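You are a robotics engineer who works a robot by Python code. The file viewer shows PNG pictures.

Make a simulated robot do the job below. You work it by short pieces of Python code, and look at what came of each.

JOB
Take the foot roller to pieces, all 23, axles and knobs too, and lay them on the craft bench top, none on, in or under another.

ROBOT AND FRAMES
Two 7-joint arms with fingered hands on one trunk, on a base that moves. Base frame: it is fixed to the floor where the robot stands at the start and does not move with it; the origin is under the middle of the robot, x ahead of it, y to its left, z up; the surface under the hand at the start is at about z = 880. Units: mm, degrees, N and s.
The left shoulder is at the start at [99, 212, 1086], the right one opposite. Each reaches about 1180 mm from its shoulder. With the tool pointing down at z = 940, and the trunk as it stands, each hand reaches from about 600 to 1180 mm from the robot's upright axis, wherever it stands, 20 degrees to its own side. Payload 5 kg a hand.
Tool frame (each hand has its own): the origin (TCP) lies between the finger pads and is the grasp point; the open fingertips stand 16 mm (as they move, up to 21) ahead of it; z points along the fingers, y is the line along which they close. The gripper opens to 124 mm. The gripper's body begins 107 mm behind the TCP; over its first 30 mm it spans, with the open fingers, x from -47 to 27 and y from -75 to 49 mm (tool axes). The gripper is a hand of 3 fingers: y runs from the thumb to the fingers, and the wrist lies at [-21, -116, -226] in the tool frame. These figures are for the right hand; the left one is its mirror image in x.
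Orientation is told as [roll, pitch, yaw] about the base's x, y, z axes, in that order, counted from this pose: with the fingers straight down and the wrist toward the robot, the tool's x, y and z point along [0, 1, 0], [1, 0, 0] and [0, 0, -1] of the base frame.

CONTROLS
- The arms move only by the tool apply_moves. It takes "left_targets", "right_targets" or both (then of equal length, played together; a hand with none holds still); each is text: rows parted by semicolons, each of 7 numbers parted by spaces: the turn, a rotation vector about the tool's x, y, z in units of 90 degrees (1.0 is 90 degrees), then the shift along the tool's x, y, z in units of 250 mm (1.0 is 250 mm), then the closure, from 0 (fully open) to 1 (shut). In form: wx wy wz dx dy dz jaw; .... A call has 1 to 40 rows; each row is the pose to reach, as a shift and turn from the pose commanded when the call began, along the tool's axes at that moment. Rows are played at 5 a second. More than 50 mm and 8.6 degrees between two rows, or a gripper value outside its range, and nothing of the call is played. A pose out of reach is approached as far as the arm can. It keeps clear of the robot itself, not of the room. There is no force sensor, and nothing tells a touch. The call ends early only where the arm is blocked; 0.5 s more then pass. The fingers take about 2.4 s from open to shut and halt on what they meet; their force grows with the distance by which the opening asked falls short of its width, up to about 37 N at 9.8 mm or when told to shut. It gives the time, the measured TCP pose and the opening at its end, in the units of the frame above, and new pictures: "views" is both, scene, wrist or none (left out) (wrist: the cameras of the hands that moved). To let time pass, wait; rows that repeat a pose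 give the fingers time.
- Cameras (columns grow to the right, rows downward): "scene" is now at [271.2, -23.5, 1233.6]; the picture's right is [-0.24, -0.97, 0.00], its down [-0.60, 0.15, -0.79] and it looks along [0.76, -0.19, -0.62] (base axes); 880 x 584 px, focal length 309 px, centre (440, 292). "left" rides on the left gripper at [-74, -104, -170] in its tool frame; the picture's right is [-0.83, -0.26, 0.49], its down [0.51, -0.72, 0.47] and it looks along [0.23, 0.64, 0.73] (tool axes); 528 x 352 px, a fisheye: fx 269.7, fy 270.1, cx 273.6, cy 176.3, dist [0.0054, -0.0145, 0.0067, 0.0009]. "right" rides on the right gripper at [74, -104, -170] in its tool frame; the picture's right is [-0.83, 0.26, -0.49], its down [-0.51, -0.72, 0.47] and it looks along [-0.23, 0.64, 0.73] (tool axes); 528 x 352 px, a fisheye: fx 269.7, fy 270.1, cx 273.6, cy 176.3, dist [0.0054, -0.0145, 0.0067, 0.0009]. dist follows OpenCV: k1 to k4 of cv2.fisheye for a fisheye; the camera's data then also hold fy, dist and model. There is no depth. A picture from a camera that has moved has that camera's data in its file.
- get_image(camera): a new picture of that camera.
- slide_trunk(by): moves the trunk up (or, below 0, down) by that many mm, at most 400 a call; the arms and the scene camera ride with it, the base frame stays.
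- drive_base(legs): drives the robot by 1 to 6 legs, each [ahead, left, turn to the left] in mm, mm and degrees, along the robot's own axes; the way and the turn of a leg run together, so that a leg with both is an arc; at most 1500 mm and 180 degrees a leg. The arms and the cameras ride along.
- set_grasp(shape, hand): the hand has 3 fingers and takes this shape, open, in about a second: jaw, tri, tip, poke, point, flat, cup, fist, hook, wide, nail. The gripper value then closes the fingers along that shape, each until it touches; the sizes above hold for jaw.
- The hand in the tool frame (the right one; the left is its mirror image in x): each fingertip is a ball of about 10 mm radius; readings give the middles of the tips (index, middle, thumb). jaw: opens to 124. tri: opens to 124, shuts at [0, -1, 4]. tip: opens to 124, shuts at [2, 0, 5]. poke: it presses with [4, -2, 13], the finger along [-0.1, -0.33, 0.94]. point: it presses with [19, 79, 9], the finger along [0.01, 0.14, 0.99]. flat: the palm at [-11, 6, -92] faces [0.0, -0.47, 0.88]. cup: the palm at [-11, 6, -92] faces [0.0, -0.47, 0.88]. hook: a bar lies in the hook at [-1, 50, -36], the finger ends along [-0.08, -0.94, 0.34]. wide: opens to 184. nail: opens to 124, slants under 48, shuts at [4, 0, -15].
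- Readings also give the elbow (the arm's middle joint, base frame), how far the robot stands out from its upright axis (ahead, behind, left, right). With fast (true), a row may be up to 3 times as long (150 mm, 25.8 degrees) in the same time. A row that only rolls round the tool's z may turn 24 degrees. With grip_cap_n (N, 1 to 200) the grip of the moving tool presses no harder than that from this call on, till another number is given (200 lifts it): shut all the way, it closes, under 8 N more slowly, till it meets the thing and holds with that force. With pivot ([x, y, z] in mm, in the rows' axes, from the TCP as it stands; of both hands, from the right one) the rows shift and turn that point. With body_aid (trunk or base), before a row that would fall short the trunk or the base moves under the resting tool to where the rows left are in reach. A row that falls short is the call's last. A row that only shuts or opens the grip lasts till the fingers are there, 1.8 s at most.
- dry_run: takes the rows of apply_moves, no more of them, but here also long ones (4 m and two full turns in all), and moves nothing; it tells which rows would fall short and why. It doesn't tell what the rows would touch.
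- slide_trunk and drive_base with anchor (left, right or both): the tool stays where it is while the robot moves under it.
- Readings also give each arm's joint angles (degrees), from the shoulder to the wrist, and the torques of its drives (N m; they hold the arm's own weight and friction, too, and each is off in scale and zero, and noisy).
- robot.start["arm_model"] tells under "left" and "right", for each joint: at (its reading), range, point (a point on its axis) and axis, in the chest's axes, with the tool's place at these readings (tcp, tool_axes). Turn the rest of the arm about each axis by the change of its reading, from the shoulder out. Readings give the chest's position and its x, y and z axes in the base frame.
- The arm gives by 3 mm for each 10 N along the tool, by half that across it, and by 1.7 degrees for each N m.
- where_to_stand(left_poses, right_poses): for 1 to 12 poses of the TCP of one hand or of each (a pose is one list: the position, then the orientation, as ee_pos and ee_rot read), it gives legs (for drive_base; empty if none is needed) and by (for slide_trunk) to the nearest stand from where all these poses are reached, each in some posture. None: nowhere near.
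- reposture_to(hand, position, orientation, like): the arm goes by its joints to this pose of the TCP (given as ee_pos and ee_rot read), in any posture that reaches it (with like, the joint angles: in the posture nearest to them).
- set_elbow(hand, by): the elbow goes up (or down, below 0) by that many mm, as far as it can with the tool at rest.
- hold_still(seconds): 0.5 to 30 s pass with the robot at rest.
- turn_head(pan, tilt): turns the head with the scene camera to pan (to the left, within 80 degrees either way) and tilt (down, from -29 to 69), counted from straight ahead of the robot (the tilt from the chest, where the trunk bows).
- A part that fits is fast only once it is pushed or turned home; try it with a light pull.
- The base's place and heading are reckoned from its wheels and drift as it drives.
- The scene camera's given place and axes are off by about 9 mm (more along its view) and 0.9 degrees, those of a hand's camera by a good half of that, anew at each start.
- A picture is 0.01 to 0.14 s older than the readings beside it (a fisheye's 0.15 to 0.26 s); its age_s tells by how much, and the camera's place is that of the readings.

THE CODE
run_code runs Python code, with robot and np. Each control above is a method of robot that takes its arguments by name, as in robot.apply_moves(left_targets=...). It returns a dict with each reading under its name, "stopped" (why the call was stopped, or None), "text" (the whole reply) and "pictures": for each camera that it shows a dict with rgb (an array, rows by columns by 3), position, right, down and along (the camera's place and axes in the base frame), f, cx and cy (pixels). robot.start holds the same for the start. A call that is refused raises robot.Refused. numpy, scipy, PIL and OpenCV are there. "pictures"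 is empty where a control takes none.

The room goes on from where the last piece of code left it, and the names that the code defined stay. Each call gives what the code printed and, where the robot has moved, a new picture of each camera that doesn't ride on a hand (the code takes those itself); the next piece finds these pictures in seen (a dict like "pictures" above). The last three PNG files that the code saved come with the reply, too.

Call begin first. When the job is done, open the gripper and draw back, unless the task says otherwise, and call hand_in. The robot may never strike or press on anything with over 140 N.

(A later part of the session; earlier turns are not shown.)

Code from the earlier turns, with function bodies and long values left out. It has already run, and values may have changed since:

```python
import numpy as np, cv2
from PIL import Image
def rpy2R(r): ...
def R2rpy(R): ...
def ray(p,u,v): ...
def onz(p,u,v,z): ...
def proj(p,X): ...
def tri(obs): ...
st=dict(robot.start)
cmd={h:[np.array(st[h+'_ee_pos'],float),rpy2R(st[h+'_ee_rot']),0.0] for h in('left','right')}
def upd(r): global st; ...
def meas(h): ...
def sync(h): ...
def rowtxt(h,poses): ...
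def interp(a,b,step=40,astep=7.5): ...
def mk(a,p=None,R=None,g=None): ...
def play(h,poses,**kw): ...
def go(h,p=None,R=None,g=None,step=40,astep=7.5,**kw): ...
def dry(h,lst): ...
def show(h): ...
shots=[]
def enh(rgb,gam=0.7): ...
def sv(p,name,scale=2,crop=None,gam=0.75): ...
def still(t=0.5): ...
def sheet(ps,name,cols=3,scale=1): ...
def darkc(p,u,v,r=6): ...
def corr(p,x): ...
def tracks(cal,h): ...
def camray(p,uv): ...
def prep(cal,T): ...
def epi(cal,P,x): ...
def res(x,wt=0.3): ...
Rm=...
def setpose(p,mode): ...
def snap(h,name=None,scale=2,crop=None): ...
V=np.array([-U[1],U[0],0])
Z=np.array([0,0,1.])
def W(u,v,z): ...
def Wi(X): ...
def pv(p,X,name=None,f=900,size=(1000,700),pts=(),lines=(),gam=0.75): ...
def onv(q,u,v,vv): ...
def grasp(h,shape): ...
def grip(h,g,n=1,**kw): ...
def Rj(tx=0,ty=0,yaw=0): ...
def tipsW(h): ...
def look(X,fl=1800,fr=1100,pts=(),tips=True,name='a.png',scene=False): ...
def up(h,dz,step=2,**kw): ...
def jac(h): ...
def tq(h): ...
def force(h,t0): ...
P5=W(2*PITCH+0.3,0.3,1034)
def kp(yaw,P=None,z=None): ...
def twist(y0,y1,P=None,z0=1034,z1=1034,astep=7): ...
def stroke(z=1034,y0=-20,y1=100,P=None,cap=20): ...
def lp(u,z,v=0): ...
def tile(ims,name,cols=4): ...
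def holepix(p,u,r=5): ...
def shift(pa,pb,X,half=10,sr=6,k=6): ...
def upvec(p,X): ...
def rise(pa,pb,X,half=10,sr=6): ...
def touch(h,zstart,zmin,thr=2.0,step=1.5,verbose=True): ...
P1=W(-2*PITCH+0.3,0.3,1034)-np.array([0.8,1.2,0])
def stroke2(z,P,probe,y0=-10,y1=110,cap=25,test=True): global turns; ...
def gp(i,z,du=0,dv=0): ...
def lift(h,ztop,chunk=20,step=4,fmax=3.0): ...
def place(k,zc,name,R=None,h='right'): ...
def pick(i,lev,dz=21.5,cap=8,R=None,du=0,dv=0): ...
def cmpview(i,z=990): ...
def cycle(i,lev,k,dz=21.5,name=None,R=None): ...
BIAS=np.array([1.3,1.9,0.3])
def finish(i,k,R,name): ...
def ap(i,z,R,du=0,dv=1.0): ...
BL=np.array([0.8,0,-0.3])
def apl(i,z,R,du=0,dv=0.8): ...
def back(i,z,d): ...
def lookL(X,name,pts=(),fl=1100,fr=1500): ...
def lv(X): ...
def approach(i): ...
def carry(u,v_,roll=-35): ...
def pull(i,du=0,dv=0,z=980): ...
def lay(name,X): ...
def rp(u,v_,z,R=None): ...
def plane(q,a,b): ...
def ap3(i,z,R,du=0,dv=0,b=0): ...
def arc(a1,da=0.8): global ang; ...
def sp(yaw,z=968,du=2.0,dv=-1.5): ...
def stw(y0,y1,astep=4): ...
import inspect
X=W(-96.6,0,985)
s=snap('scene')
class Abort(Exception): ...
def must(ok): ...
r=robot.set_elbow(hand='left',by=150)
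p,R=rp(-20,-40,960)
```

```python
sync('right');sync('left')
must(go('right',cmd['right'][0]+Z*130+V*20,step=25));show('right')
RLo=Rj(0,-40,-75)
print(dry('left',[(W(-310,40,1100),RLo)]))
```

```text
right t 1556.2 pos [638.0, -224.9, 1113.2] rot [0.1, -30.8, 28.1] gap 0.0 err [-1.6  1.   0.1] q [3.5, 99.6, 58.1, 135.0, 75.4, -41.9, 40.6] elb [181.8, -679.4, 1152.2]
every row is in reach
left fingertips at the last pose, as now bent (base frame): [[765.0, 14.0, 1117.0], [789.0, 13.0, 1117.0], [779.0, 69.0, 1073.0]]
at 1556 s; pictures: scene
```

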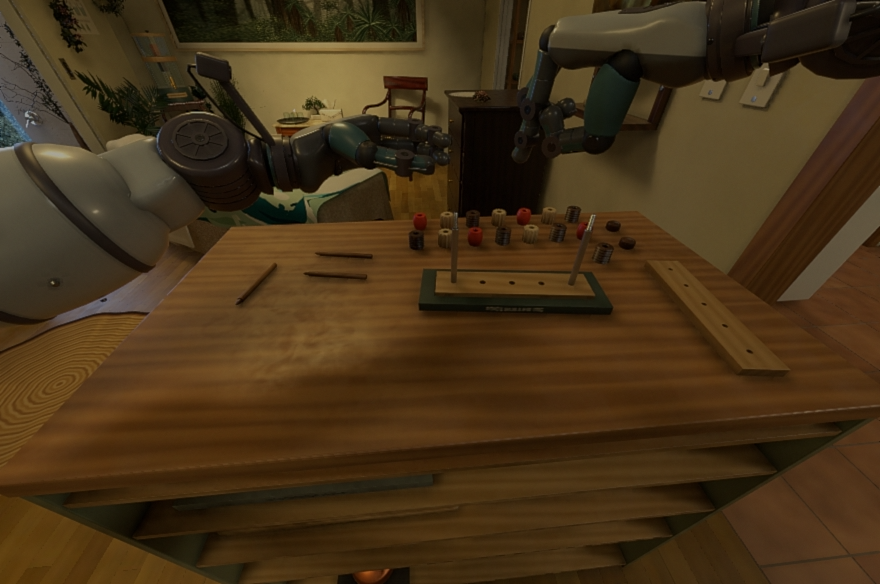

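```python
print(len(shots))
for i,p in enumerate(shots[:40]):
    print(i,p['cam'],Wi(np.array(p['position'])), round(float(np.linalg.norm(np.array(p['position'])-W(0,0,960)))))
```

```text
403
0 left [ -54.3  -58.  1300. ] 349
1 left [  39.1  -71.5 1279.1] 329
2 left [  40.6  -71.4 1279.7] 330
3 left [  35.4 -125.1 1279.5] 345
4 left [ -66.6 -178.7 1279.9] 372
5 left [  19.2 -222.8 1235.2] 355
6 left [-112.6 -130.  1291.3] 373
7 left [  -4.8 -110.9 1256.4] 317
8 left [  82.5  -95.7 1269.8] 335
9 right [  84.6 -122.  1322.5] 392
10 right [ -61.5  -92.3 1280. ] 339
11 right [ -55.  -143.1 1281.2] 356
12 right [  59.2 -150.6 1280.6] 359
13 right [ -26.  -217.1 1233.9] 351
14 right [ 104.  -113.9 1290.1] 364
15 right [ -27.5 -107.3 1256.5] 317
16 right [-102.4 -109.8 1270.4] 345
17 scene [-101.8 -422.2 1220.3] 506
18 right [ 118.7 -158.1 1326.6] 416
19 scene [-102.3 -422.3 1220.3] 507
20 right [ 118.7 -158.1 1326.6] 416
21 scene [-102.3 -422.3 1220.3] 507
22 right [ 118.7 -158.1 1326.6] 416
23 scene [-102.3 -422.3 1220.3] 507
24 left [-367.6 -134.7 1125.8] 425
25 right [  25.8 -111.  1236.8] 299
26 left [-363.5 -147.4 1111.3] 420
27 right [  25.6 -111.8 1207.3] 273
28 left [-363.5 -147.4 1111.3] 420
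29 right [  25.3 -112.1 1207.4] 273
30 left [-363.8 -147.4 1111.3] 421
31 right [  25.5 -110.3 1212.5] 277
32 left [-363.4 -147.1 1111.1] 420
33 right [  25.9 -110.8 1213.6] 278
34 scene [-102.3 -422.  1220.3] 506
35 left [-363.6 -147.3 1111.2] 420
36 right [  26.1 -110.7 1209.8] 274
37 left [-364.2 -147.4 1111.4] 421
38 right [  76.4 -131.7 1209.1] 292
39 scene [-102.7 -422.6 1220.5] 507
at 1556 s; pictures: none, as the robot has not moved
```

```python
X=W(0,0,955)
ims=[pv(shots[i],X,f=f,size=(900,560),gam=0.65)['im'] for i,f in ((17,1350),(5,950),(13,950),(26,1300))]
Image.fromarray(np.vstack([np.hstack(ims[:2]),np.hstack(ims[2:])])).save('a.png')
print(robot.start.keys())
print(robot.start['text'][:1500])
```

```text
dict_keys(['stopped', 'text', 'time', 'left_ee_pos', 'left_ee_rot', 'left_finger_gap', 'left_shape', 'left_fingertips', 'left_joint angles', 'left_joint torques', 'left_elbow', 'right_ee_pos', 'right_ee_rot', 'right_finger_gap', 'right_shape', 'right_fingertips', 'right_joint angles', 'right_joint torques', 'right_elbow', 'trunk travel left (down, up)', 'robot x, y, heading', 'stands out', 'chest position', 'chest axes', 'head pan, tilt', 'pictures', 'arm_model'])
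time: 0.0
left_ee_pos: [790.3, -9.3, 1144.2]
left_ee_rot: [0.0, 0.0, -0.1]
left_finger_gap: 123.6
left_shape: jaw
left_fingertips: [[-8.5, 70.8, 3.6], [16.3, 70.9, 4.5], [0.1, -71.9, 2.6]]
left_joint angles: [122.1, 17.0, -47.5, 95.4, 49.3, -115.2, 53.7]
left_joint torques: [44.88, 1.06, 18.66, 4.62, -0.74, 1.61, 0.24]
left_elbow: [566.4, 325.9, 1077.3]
right_ee_pos: [537.7, -569.9, 1195.8]
right_ee_rot: [-0.1, 0.0, -0.1]
right_finger_gap: 123.5
right_shape: jaw
right_fingertips: [[9.2, 70.7, 3.6], [-15.9, 70.1, 5.1], [-1.0, -71.9, 2.3]]
right_joint angles: [44.1, 89.6, 38.5, 107.9, 92.6, -99.1, 17.9]
right_joint torques: [11.26, 24.06, 10.66, -2.96, -0.4, 1.1, -0.08]
right_elbow: [122.9, -690.2, 1110.5]
trunk travel left (down, up): [-275.0, 288.0]
robot x, y, heading: [-0.5, -3.2, 0.1]
stands out: [887.0, 297.0, 416.0, 763.0]
chest position: [83.8, 0.5, 1098.8]
chest axes: [[0.8074, 0.0, -0.59], [0.0, 1.0, 0.0], [0.59, 0.0, 0.8074]]
head pan, tilt: [-14.1, 38.0]
at 1556 s; pictures: a.png
```

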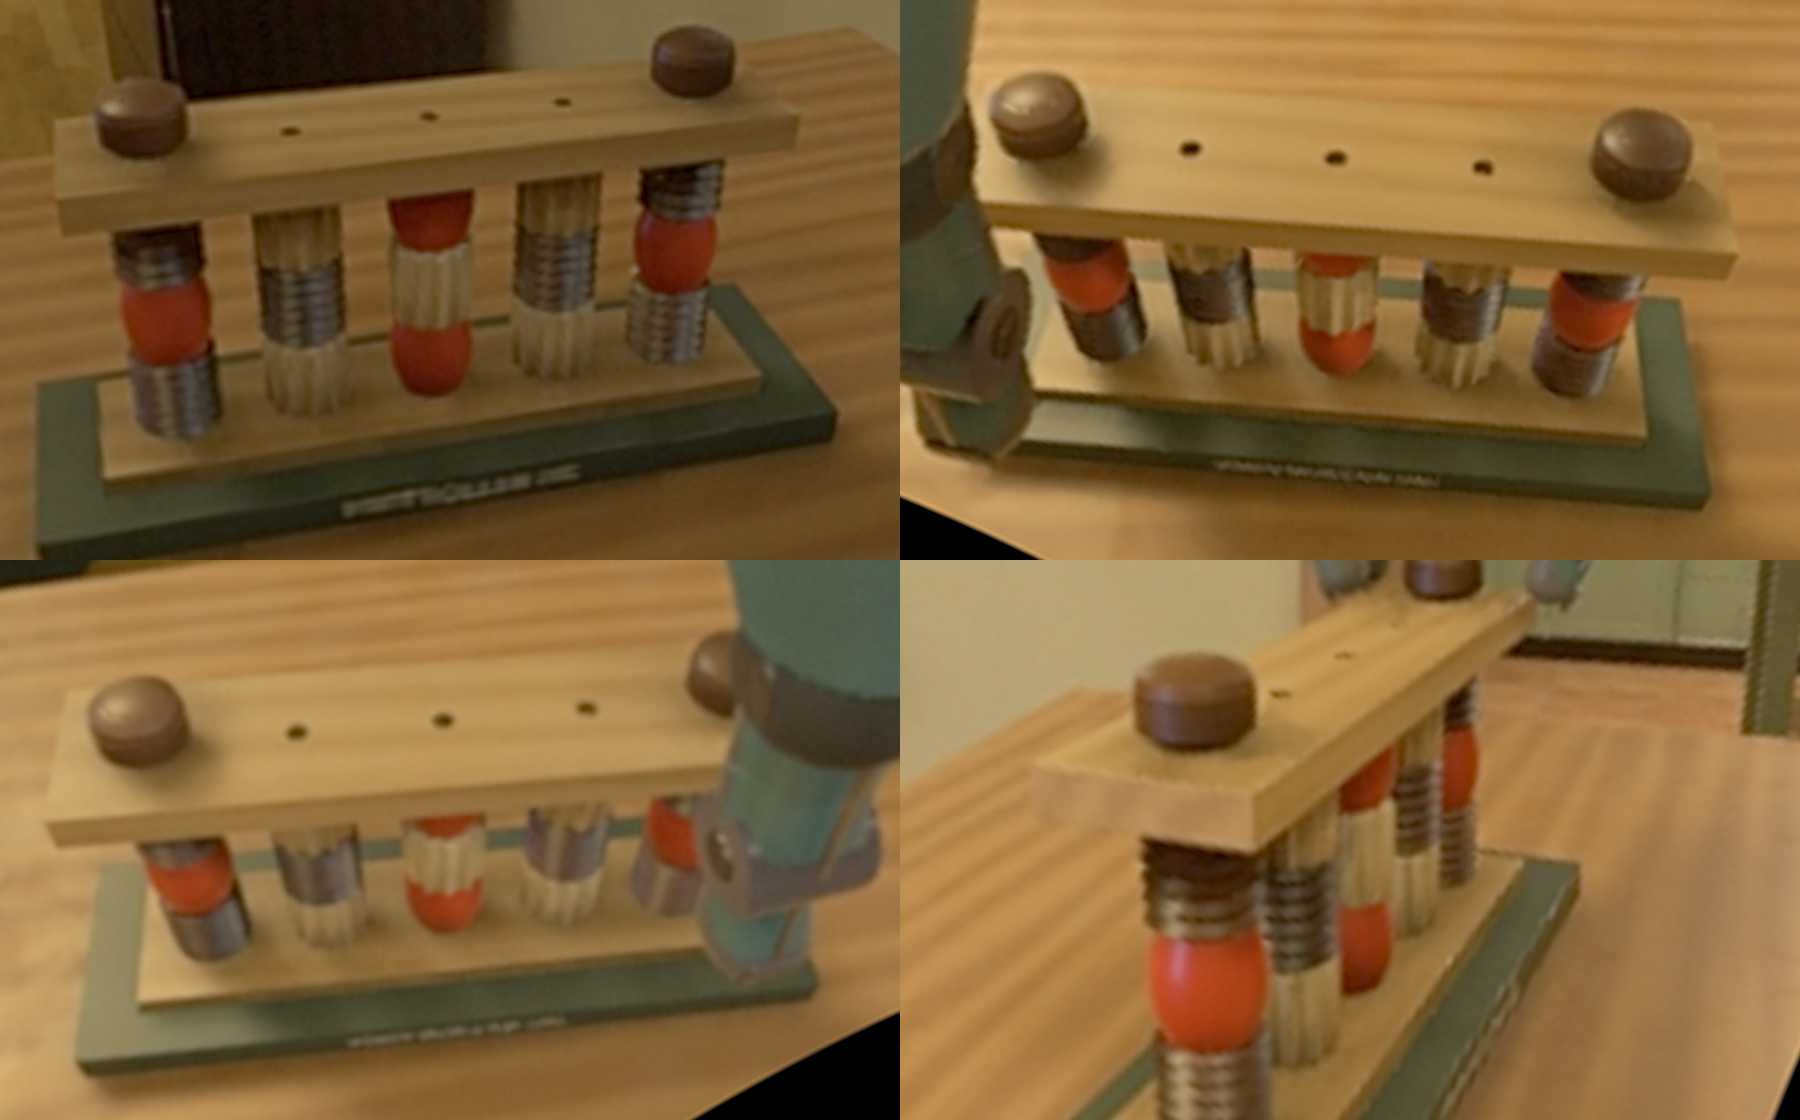

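```python
must(go('left',cmd['left'][0]+Z*40,step=25))
must(go('left',W(-310,40,1140),RLo,step=30));show('left')
r=robot.set_elbow(hand='left',by=120);upd(r);show('left')
grasp('right','tri')
print(BIAS,BL,P1,P5,Wi(P1),Wi(P5))
p,R=kp(20,P5,1110)
print(dry('right',[(p,R)]))
must(go('right',p,R,0.6,step=30));show('right')
```

```text
left t 1560.0 pos [778.3, 44.7, 1139.5] rot [0.4, -40.0, -92.1] gap 50.4 err [ 0.9  2.  -0.5] q [114.6, 38.0, -48.3, 85.1, 132.2, -67.8, -46.9] elb [490.2, 488.1, 1008.4]
left t 1561.6 pos [777.2, 44.7, 1140.2] rot [0.0, -40.0, -91.9] gap 50.4 err [-0.2  2.   0.2] q [135.8, 45.1, -82.7, 85.1, 159.3, -57.4, -63.8] elb [458.1, 529.1, 1128.1]
[1.3 1.9 0.3] [ 0.8  0.  -0.3] [ 677.2 -151.8 1034. ] [ 622.5 -335.7 1034. ] [ -95.    -0.1 1034. ] [  96.9    0.3 1034. ]
every row is in reach
right fingertips at the last pose, as now bent (base frame): [[689.0, -318.0, 1106.0], [687.0, -342.0, 1105.0], [549.0, -339.0, 1107.0]]
right t 1564.3 pos [620.9, -334.4, 1110.5] rot [0.4, -0.3, 3.5] gap 54.1 err [-0.4  1.4  0.5] q [7.4, 106.6, 59.6, 122.5, 92.6, -78.1, 44.6] elb [202.5, -659.9, 1203.9]
at 1564 s; pictures: scene
```

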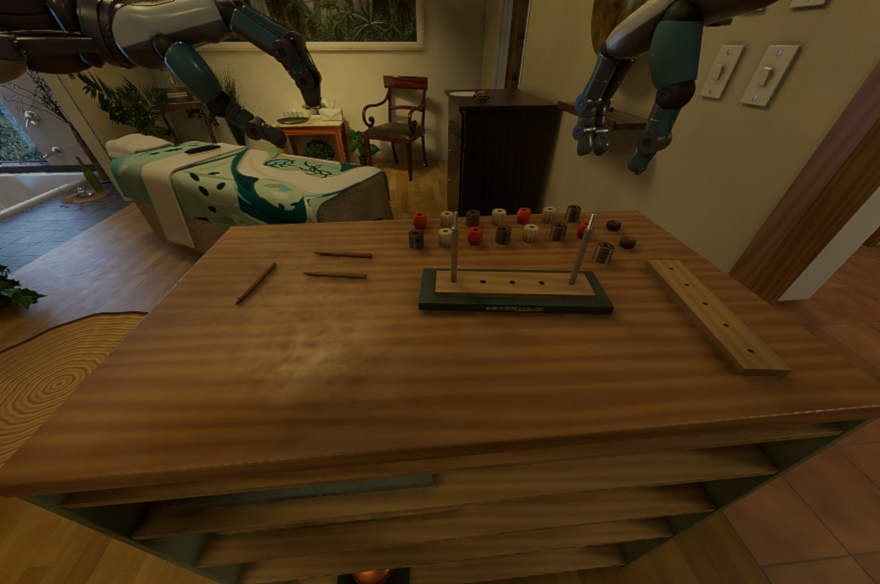

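```python
must(go('left',W(-300,40,1060),RLo,step=20));show('left')
p,R=kp(0,P1,1075);must(go('right',p,R,0.6,step=30));show('right')
pts=[W(-96.6,0,1025),W(-96.6,0,1002),W(-96.6,0,905),W(96.6,0,1025),W(96.6,0,1002),W(96.6,0,905)]
l,r_=look(W(-96.6,0,975),fl=1200,fr=1000,pts=pts,scene=True)
```

```text
left t 1565.8 pos [776.2, 33.2, 1058.6] rot [0.2, -40.1, -92.0] gap 50.4 err [ 1.7  0.1 -1.4] q [117.5, 43.5, -64.9, 88.3, 143.4, -58.3, -58.9] elb [465.7, 520.6, 1024.8]
right t 1567.6 pos [674.6, -148.7, 1077.0] rot [-0.4, -0.1, -16.5] gap 49.4 err [-1.5  2.7  2. ] q [-1.0, 135.8, 59.8, 121.2, 87.7, -77.9, 88.0] elb [343.3, -521.5, 1346.4]
at 1568 s; pictures: scene, a.png
```

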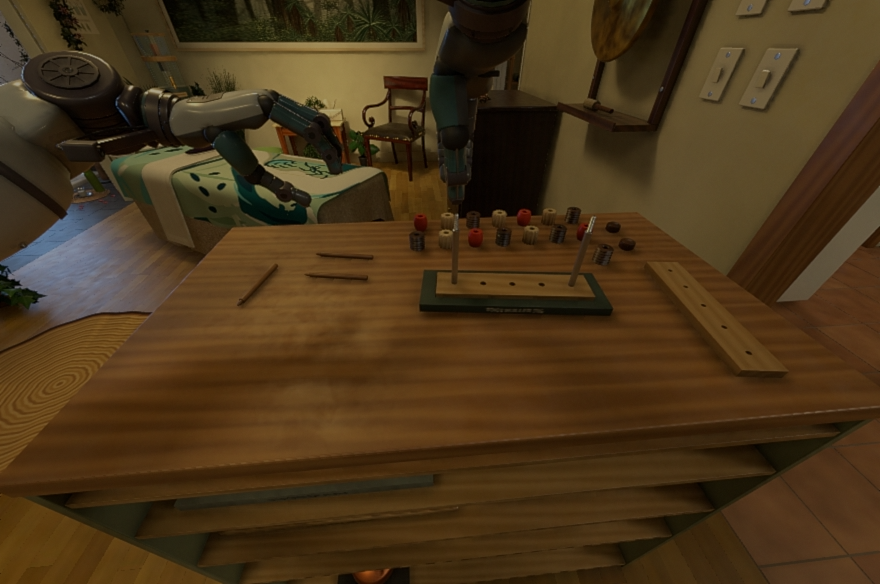

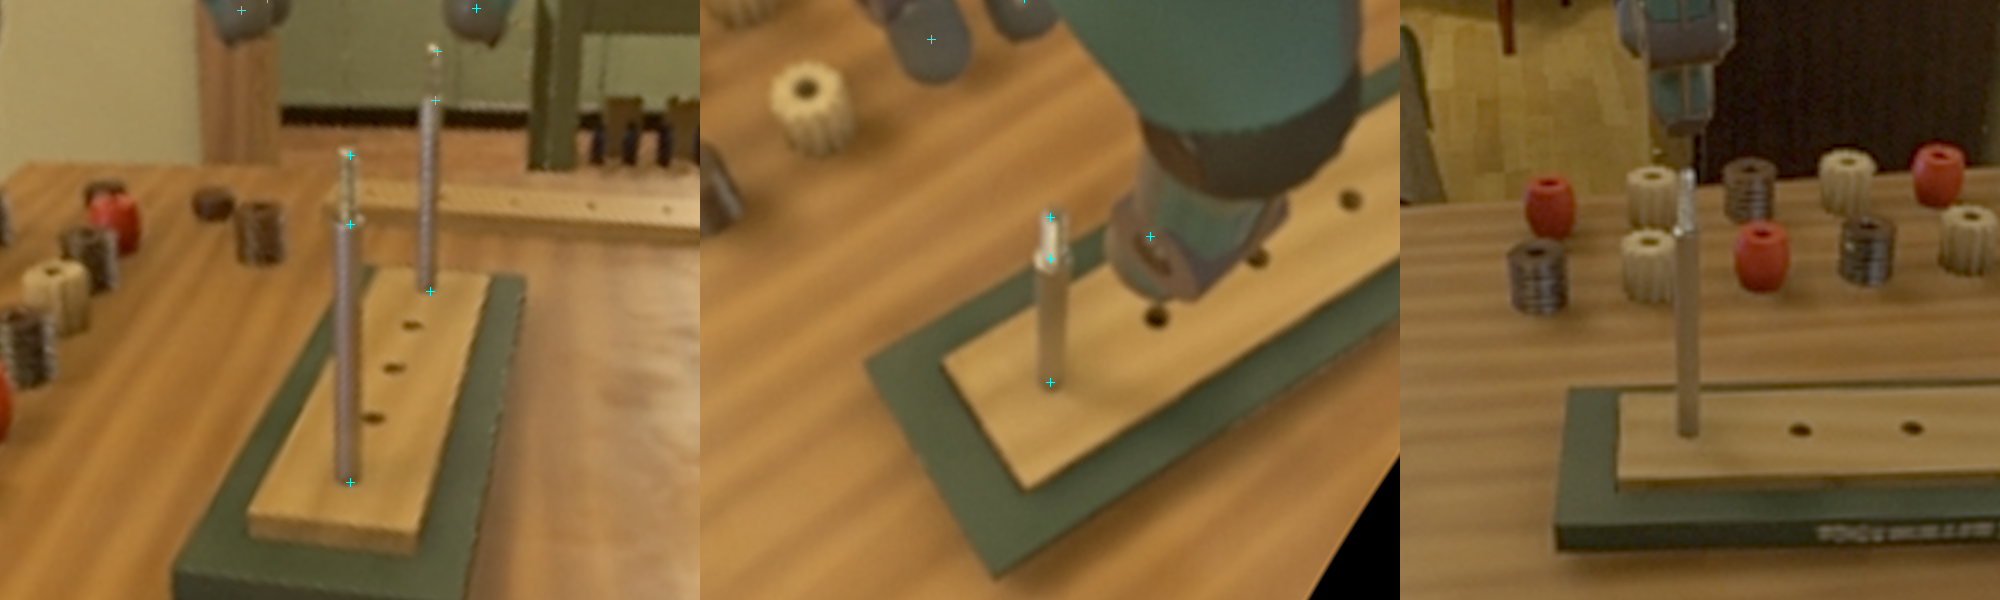

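```python
l=snap('left');s=snap('scene')
ims=[pv(l,W(-310,70,884),f=1500,size=(900,600),gam=0.7)['im'],pv(s,W(-350,50,884),f=1900,size=(900,600),gam=0.6)['im']]
Image.fromarray(np.hstack(ims)).save('a.png')
# closest earlier looks at the left steel foot
X=W(-96.6,0,905)
c=[]
for i,p in enumerate(shots):
    if i>250 and p['cam']!='scene':
        d=np.linalg.norm(np.array(p['position'])-X);uv=proj(p,X)[0]
        if 0<uv[0]<528 and 0<uv[1]<352: c.append((round(d),i))
print(sorted(c)[:20])
```

```text
[(229, 314), (231, 311), (233, 279), (235, 305), (235, 308), (238, 282), (248, 285), (250, 397), (250, 398), (250, 400), (253, 374), (253, 376), (253, 378), (253, 380), (253, 381), (253, 382), (253, 384), (253, 386), (253, 387), (253, 388)]
at 1568 s; pictures: a.png
```

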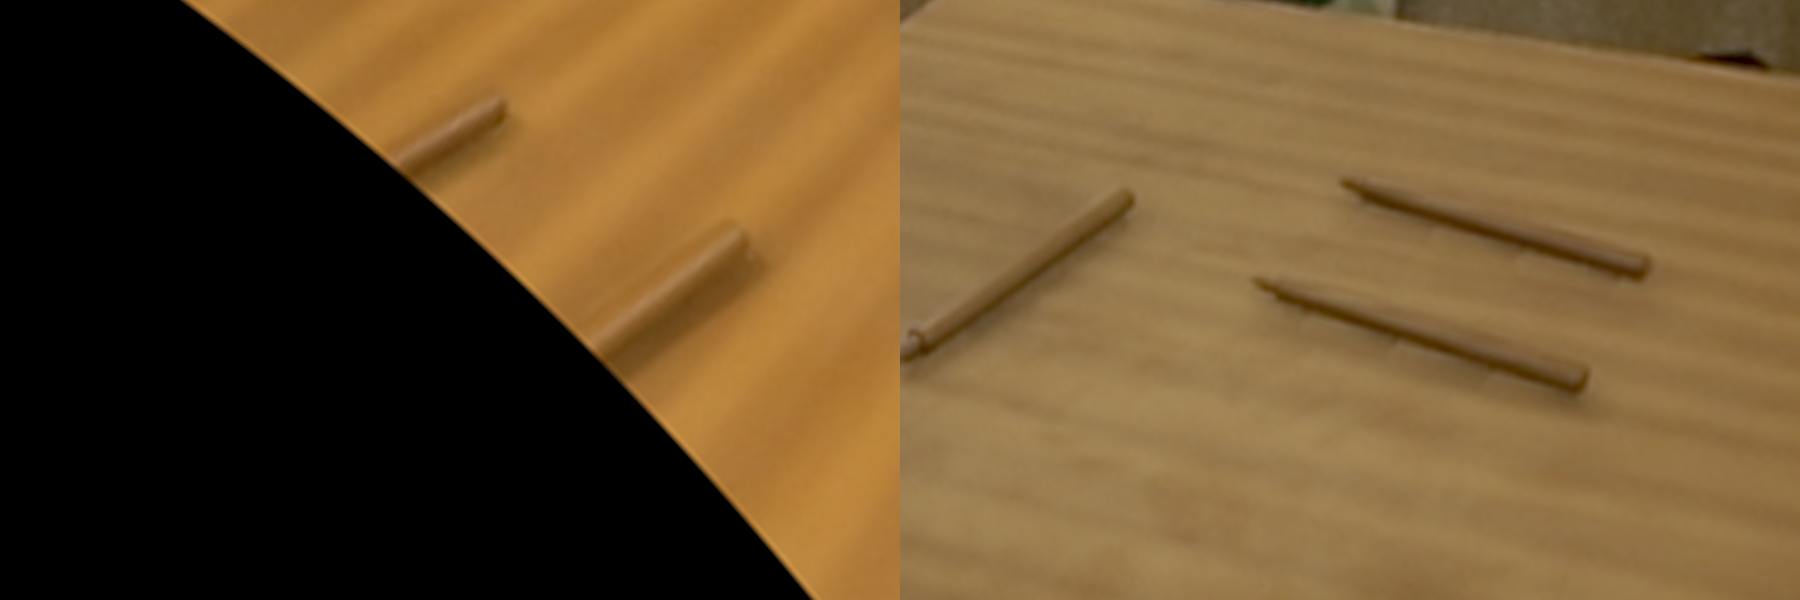

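```python
X=W(-60,0,925)
ims=[pv(shots[i],X,f=1500,size=(640,520),gam=0.7)['im'] for i in (279,285,305,311,314,317)]
for im,i in zip(ims,(279,285,305,311,314,317)): cv2.putText(im,str(i)+shots[i]['cam'],(5,20),0,0.7,(255,255,255),2)
Image.fromarray(np.vstack([np.hstack(ims[:3]),np.hstack(ims[3:])])).save('a.png')
```

```text
at 1568 s; pictures: a.png
```

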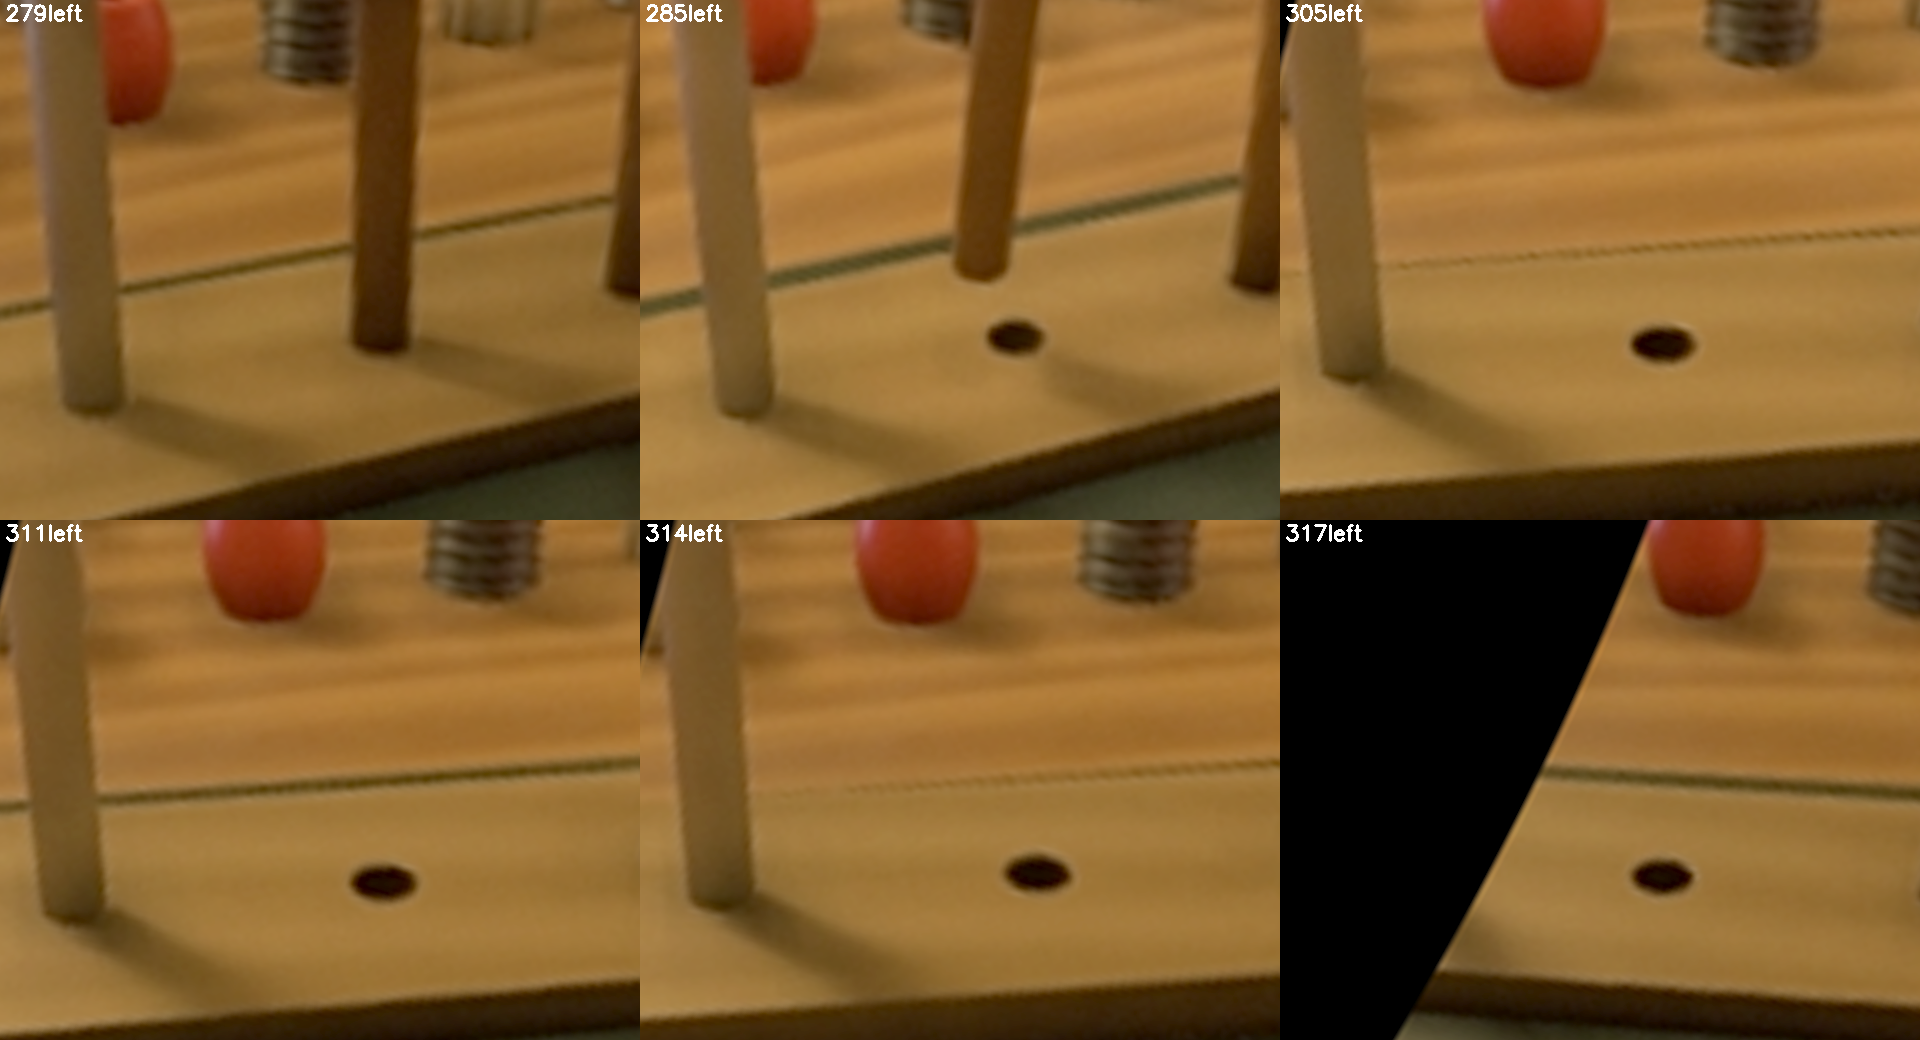

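```python
R0=W(-96.6,0.6,0)-np.array([-1.0,2.0,0])   # command point for rod 0 (corrected by the present pose error)
def rk(yaw,P,z): 
    Q=P.copy();Q[2]=z;return kp(yaw,Q,z)
p,R=rk(0,R0,1040);must(go('right',p,R,0.7,step=15))
p,R=rk(0,R0,988);must(go('right',p,R,0.7,step=10));still();show('right')
print('axis in jig',Wi(meas('right')[0]+1.2*meas('right')[1][:,1]))
l,r_=look(W(-96.6,0,985),fl=1800,fr=1300,scene=False)
```

```text
Traceback (most recent call last):
  File "code101", line 4, in <module>
    p,R=rk(0,R0,1040);must(go('right',p,R,0.7,step=15))
        ~~^^^^^^^^^^^
  File "code101", line 3, in rk
    Q=P.copy();Q[2]=z;return kp(yaw,Q,z)
                             ~~^^^^^^^^^
  File "code22", line 6, in kp
    R=Rj(yaw=yaw);return P-1.2*R[:,1],R
                               ~^^^^^
IndexError: too many indices for array: array is 1-dimensional, but 2 were indexed
at 1568 s; pictures: none, as the robot has not moved
```

```python
QA=R0.copy()
R0=np.array([[0,1,0],[1,0,0],[0,0,-1]],float)
print(np.round(meas('right')[1]-cmd['right'][1],3), np.round(Rj(0,0,0)-cmd['right'][1],3))
assert np.abs(meas('right')[1]-cmd['right'][1]).max()<0.03
p,R=rk(0,QA,1040);must(go('right',p,R,0.7,step=15))
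p,R=rk(0,QA,988);must(go('right',p,R,0.7,step=10));still();show('right')
print('axis in jig',Wi(meas('right')[0]+1.2*meas('right')[1][:,1]))
l,r_=look(W(-96.6,0,985),fl=1800,fr=1300,scene=False)
```

```text
[[-0.  0. -0.]
 [ 0.  0. -0.]
 [-0.  0.  0.]] [[-0. -0. -0.]
 [ 0.  0. -0.]
 [ 0.  0.  0.]]
right t 1570.8 pos [674.9, -153.1, 987.9] rot [-0.2, -0.2, -16.5] gap 36.4 err [-3.3 -1.  -0.1] q [-6.5, 135.3, 56.1, 126.0, 78.6, -74.3, 95.1] elb [367.1, -526.6, 1316.1]
axis in jig [-93.   -0.8 987.9]
at 1571 s; pictures: scene, a.png
```

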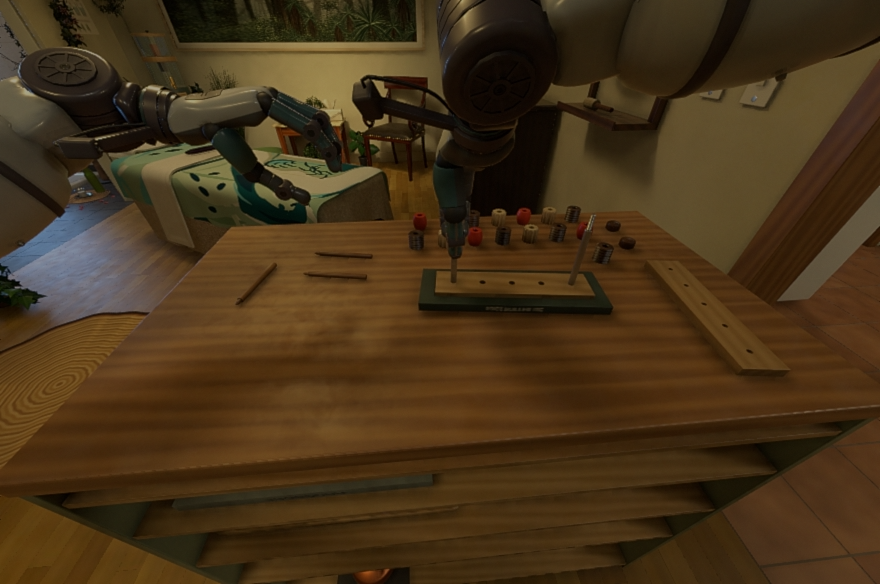

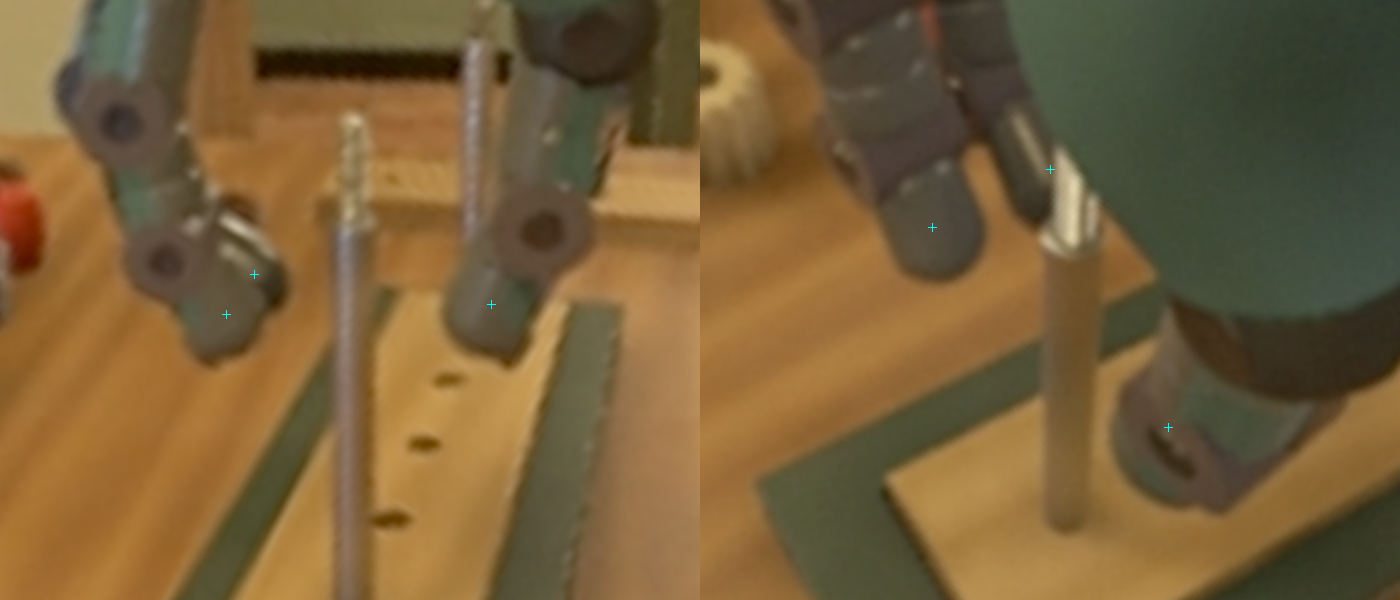

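```python
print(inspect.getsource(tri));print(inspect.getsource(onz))
X=W(-96.6,0,985)
ql=pv(l,X,f=1800,size=(700,600));qr=pv(r_,X,f=1300,size=(700,600))
try:
    T=tri([(ql,(354,224)),(qr,(372,236))]);print(T)
except Exception as e: print(e)
Xr=onz(qr,(372,236),1002);print(Xr,Wi(Xr))
pm,Rm=r_['tool'];print('in tool',Rm.T@(Xr-pm))
print(st['right_fingertips'])
```

```text
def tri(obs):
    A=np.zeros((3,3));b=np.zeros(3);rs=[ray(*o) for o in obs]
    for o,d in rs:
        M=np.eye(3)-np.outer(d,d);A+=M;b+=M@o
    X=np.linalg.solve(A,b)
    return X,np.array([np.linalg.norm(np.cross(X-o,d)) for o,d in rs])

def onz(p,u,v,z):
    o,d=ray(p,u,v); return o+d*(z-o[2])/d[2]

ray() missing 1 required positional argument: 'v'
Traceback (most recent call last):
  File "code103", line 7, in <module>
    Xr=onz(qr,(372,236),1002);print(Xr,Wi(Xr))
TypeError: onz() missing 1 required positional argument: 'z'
at 1571 s; pictures: none, as the robot has not moved
```

```python
T,e=tri([(ql,354,224),(qr,372,236)]);print(Wi(T),e)
Xr=onz(qr,372,236,1002);print(Wi(Xr))
pm,Rm=r_['tool'];print('in tool',Rm.T@(Xr-pm),Rm.T@(T-pm))
print(st['right_fingertips'])
```

```text
[ -93.1   -0.6 1001.3] [0.5 0.5]
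[ -93.5   -1.7 1002. ]
in tool [  0.4   0.3 -14.1] [  0.    1.4 -13.4]
[[12.3, 28.2, 5.2], [-12.6, 28.5, 4.5], [0.7, -29.2, 2.4]]
at 1571 s; pictures: none, as the robot has not moved
```

```python
must(grip('right',1.0,4,grip_cap_n=12));still(0.5);print(st['right_finger_gap'],st['right_fingertips'],tq('right'))
must(grip('right',1.0,3,grip_cap_n=25));still(0.5);print(st['right_finger_gap'],st['right_fingertips'],tq('right'))
l,r_=look(W(-93.5,-1,985),fl=1800,fr=1300,scene=False)
```

```text
0.0 [[11.1, 1.7, 5.2], [-13.1, 1.8, 3.8], [0.0, -8.8, 2.5]] [25.7  6.2 11.5 -7.4 -1.6 -0.3 -0. ]
0.0 [[12.2, -2.2, 3.1], [-13.5, -1.4, 2.4], [-0.6, -2.9, 1.0]] [24.9  5.9 11.5 -6.8 -1.6  0.3 -0. ]
at 1576 s; pictures: scene, a.png
```

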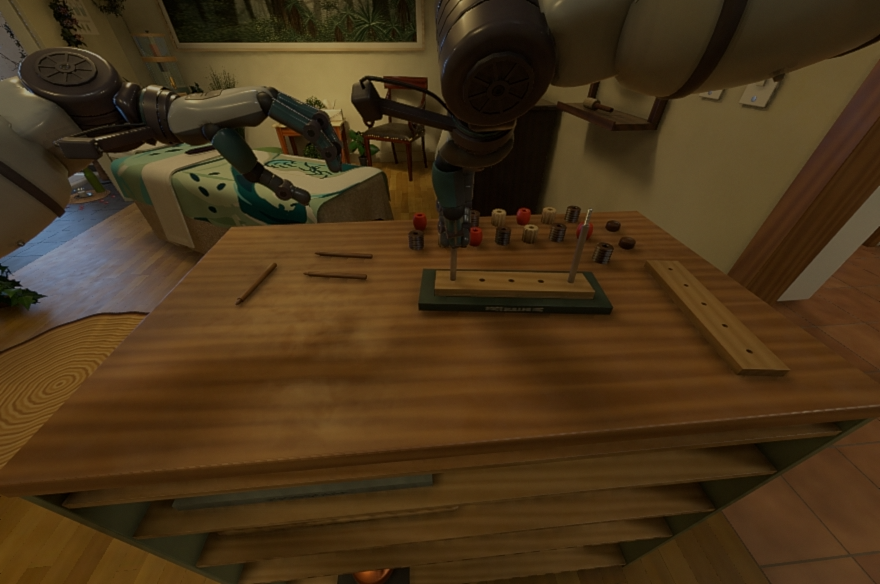

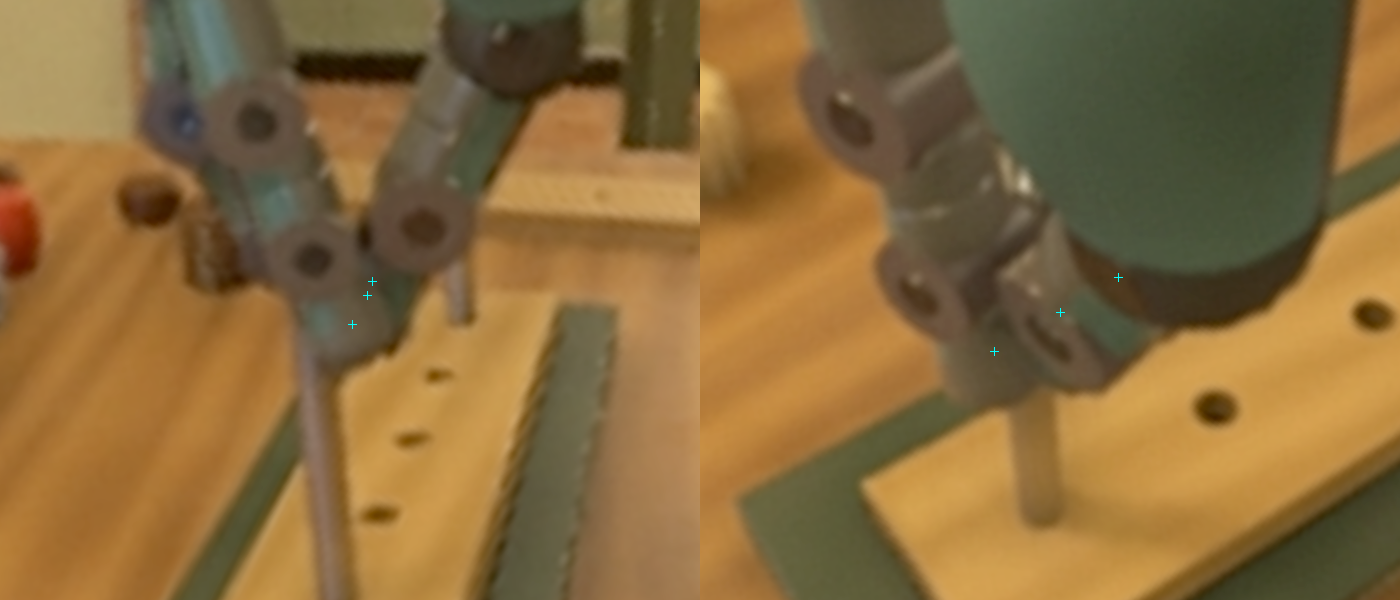

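```python
grip('right',1.0,3,grip_cap_n=8);print(st['right_fingertips'])
grip('right',1.0,3,grip_cap_n=3);print(st['right_fingertips'])
for g in (0.97,0.94,0.91,0.88,0.85,0.8,0.75):
    grip('right',g,3);print(g,st['right_finger_gap'],st['right_fingertips'])
still(1)
l,r_=look(W(-93.5,-1,960),fl=1300,fr=1000,scene=False)
```

```text
[[12.3, 0.3, 3.7], [-13.0, 0.2, 2.9], [-0.4, -4.1, 1.7]]
[[12.6, 2.6, 3.9], [-12.6, 3.2, 3.3], [-0.4, -4.1, 1.7]]
0.97 6.0 [[12.1, 12.7, 5.1], [-12.9, 12.6, 4.7], [-0.2, -12.8, 2.6]]
0.94 8.3 [[12.1, 13.5, 4.7], [-13.0, 14.1, 4.6], [-0.9, -15.8, 3.1]]
0.91 12.0 [[11.5, 16.3, 5.1], [-11.8, 16.2, 5.1], [-0.2, -15.9, 2.2]]
0.88 16.9 [[12.4, 18.3, 5.2], [-11.7, 17.7, 5.1], [0.2, -18.1, 2.7]]
0.85 19.4 [[12.2, 18.6, 5.4], [-11.1, 19.0, 4.4], [-0.1, -19.8, 2.9]]
0.8 26.6 [[11.5, 23.6, 4.8], [-11.3, 22.7, 5.8], [0.4, -23.1, 2.8]]
0.75 32.9 [[13.5, 23.9, 5.0], [-12.4, 25.6, 4.6], [-0.1, -26.9, 2.9]]
at 1587 s; pictures: scene, a.png
```

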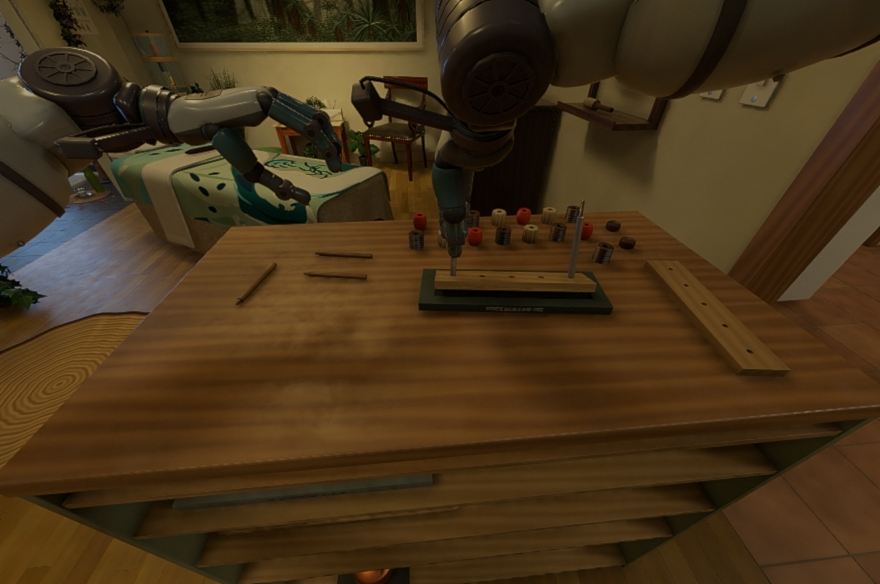

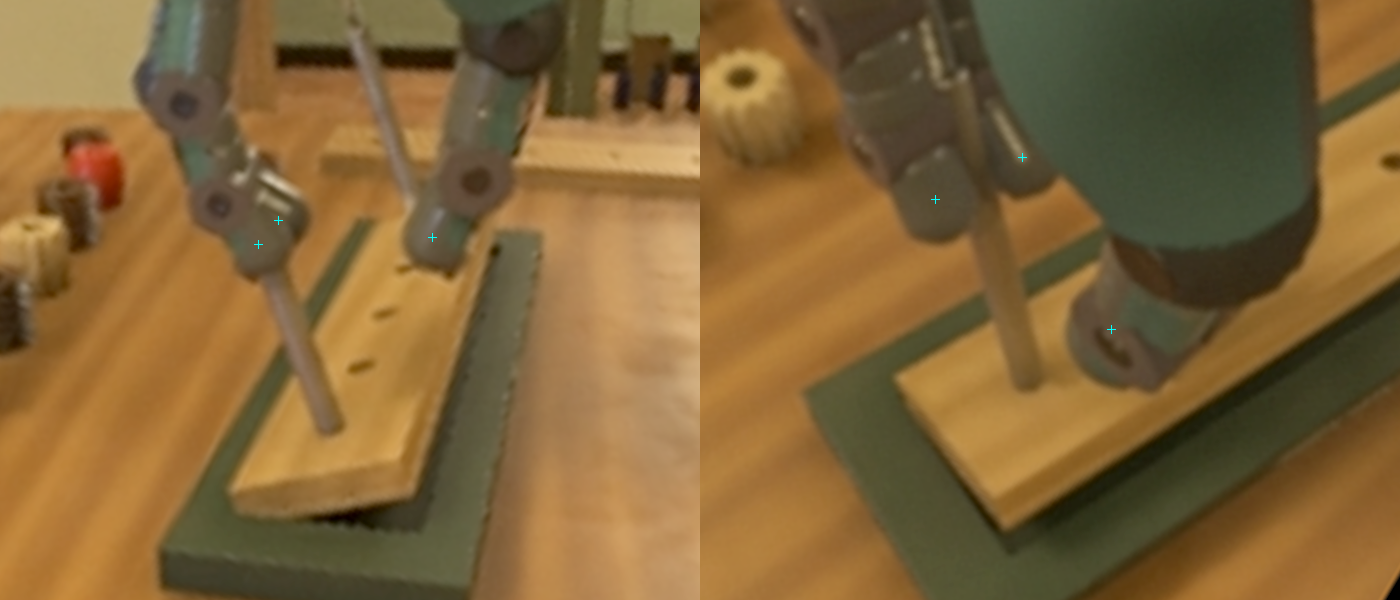

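```python
views=[]
p0=cmd['right'][0].copy()
for d,dz in ((10,-0.5),(18,-1.5),(24,-2.5)):
    must(go('right',p0-V*d+Z*dz,step=1.5));still(0.5)
    views.append(pv(snap('left'),W(-93.5,-1,955),f=1300,size=(560,600))['im'])
Image.fromarray(np.hstack(views)).save('a.png');show('right');print(st['right_fingertips'])
```

```text
right t 1593.1 pos [654.0, -142.8, 985.4] rot [-0.3, 0.0, -16.5] gap 31.8 err [-1.2  2.4 -0.1] q [-5.6, 135.6, 56.3, 128.8, 79.0, -75.0, 97.9] elb [363.6, -522.8, 1326.5]
[[12.1, 24.6, 4.6], [-12.4, 24.7, 4.6], [-0.1, -26.9, 2.9]]
at 1593 s; pictures: scene, a.png
```

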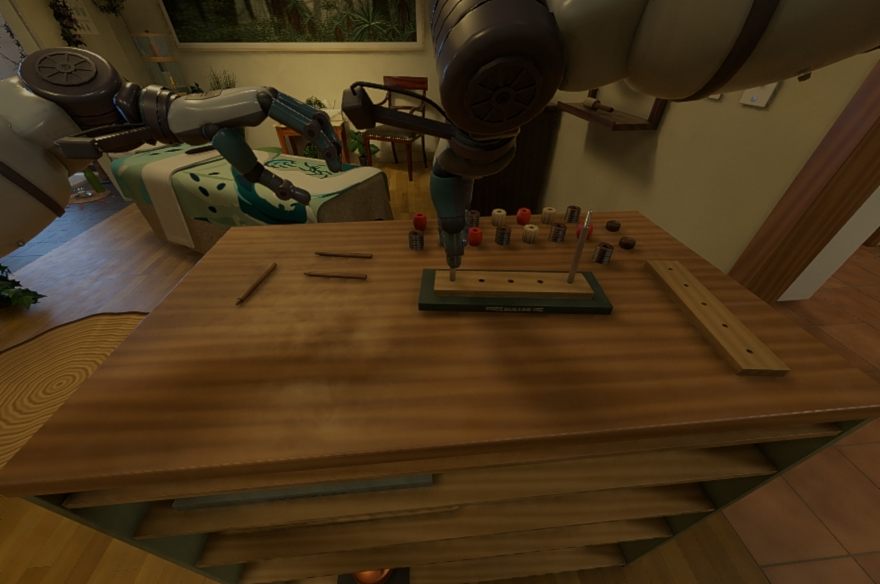

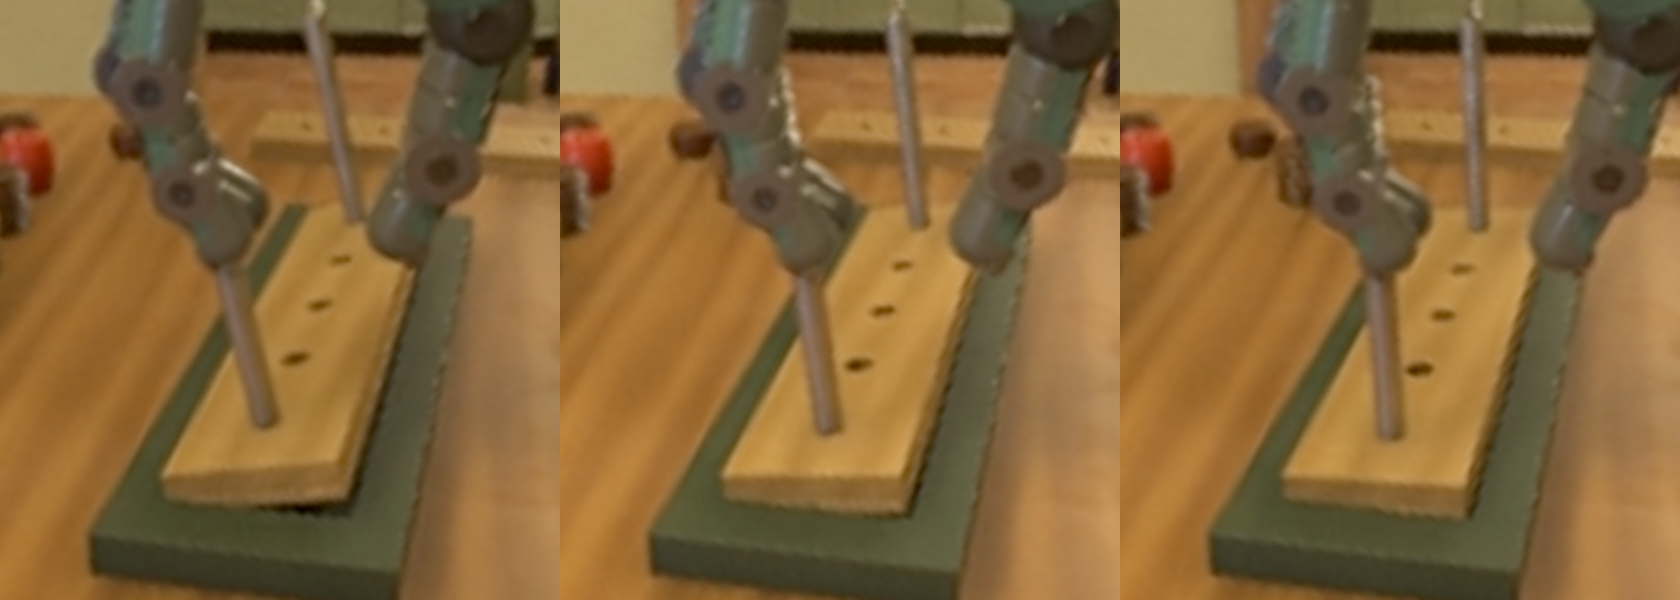

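```python
views=[]
for d,dz in ((27,-3.5),(30,-4.5)):
    must(go('right',p0-V*d+Z*dz,step=1.5));still(0.5)
    views.append(pv(snap('left'),W(-93.5,-1,955),f=1300,size=(560,600),lines=[[W(-93.5,-1,905),W(-93.5,-1,1025)],[W(99.7,-1,905),W(99.7,-1,1025)]])['im'])
views.append(pv(snap('right'),W(-93.5,-1,985),f=1300,size=(700,600))['im'])
Image.fromarray(np.hstack(views)).save('a.png');show('right');print(st['right_fingertips'])
```

```text
right t 1596.1 pos [648.5, -142.1, 982.8] rot [-0.2, -0.2, -16.5] gap 32.8 err [-1.   1.4 -0.7] q [-5.4, 135.6, 56.2, 129.7, 78.8, -75.1, 98.7] elb [364.7, -524.3, 1323.3]
[[11.5, 25.0, 5.7], [-12.9, 24.8, 5.2], [-0.1, -26.9, 2.9]]
at 1596 s; pictures: scene, a.png
```

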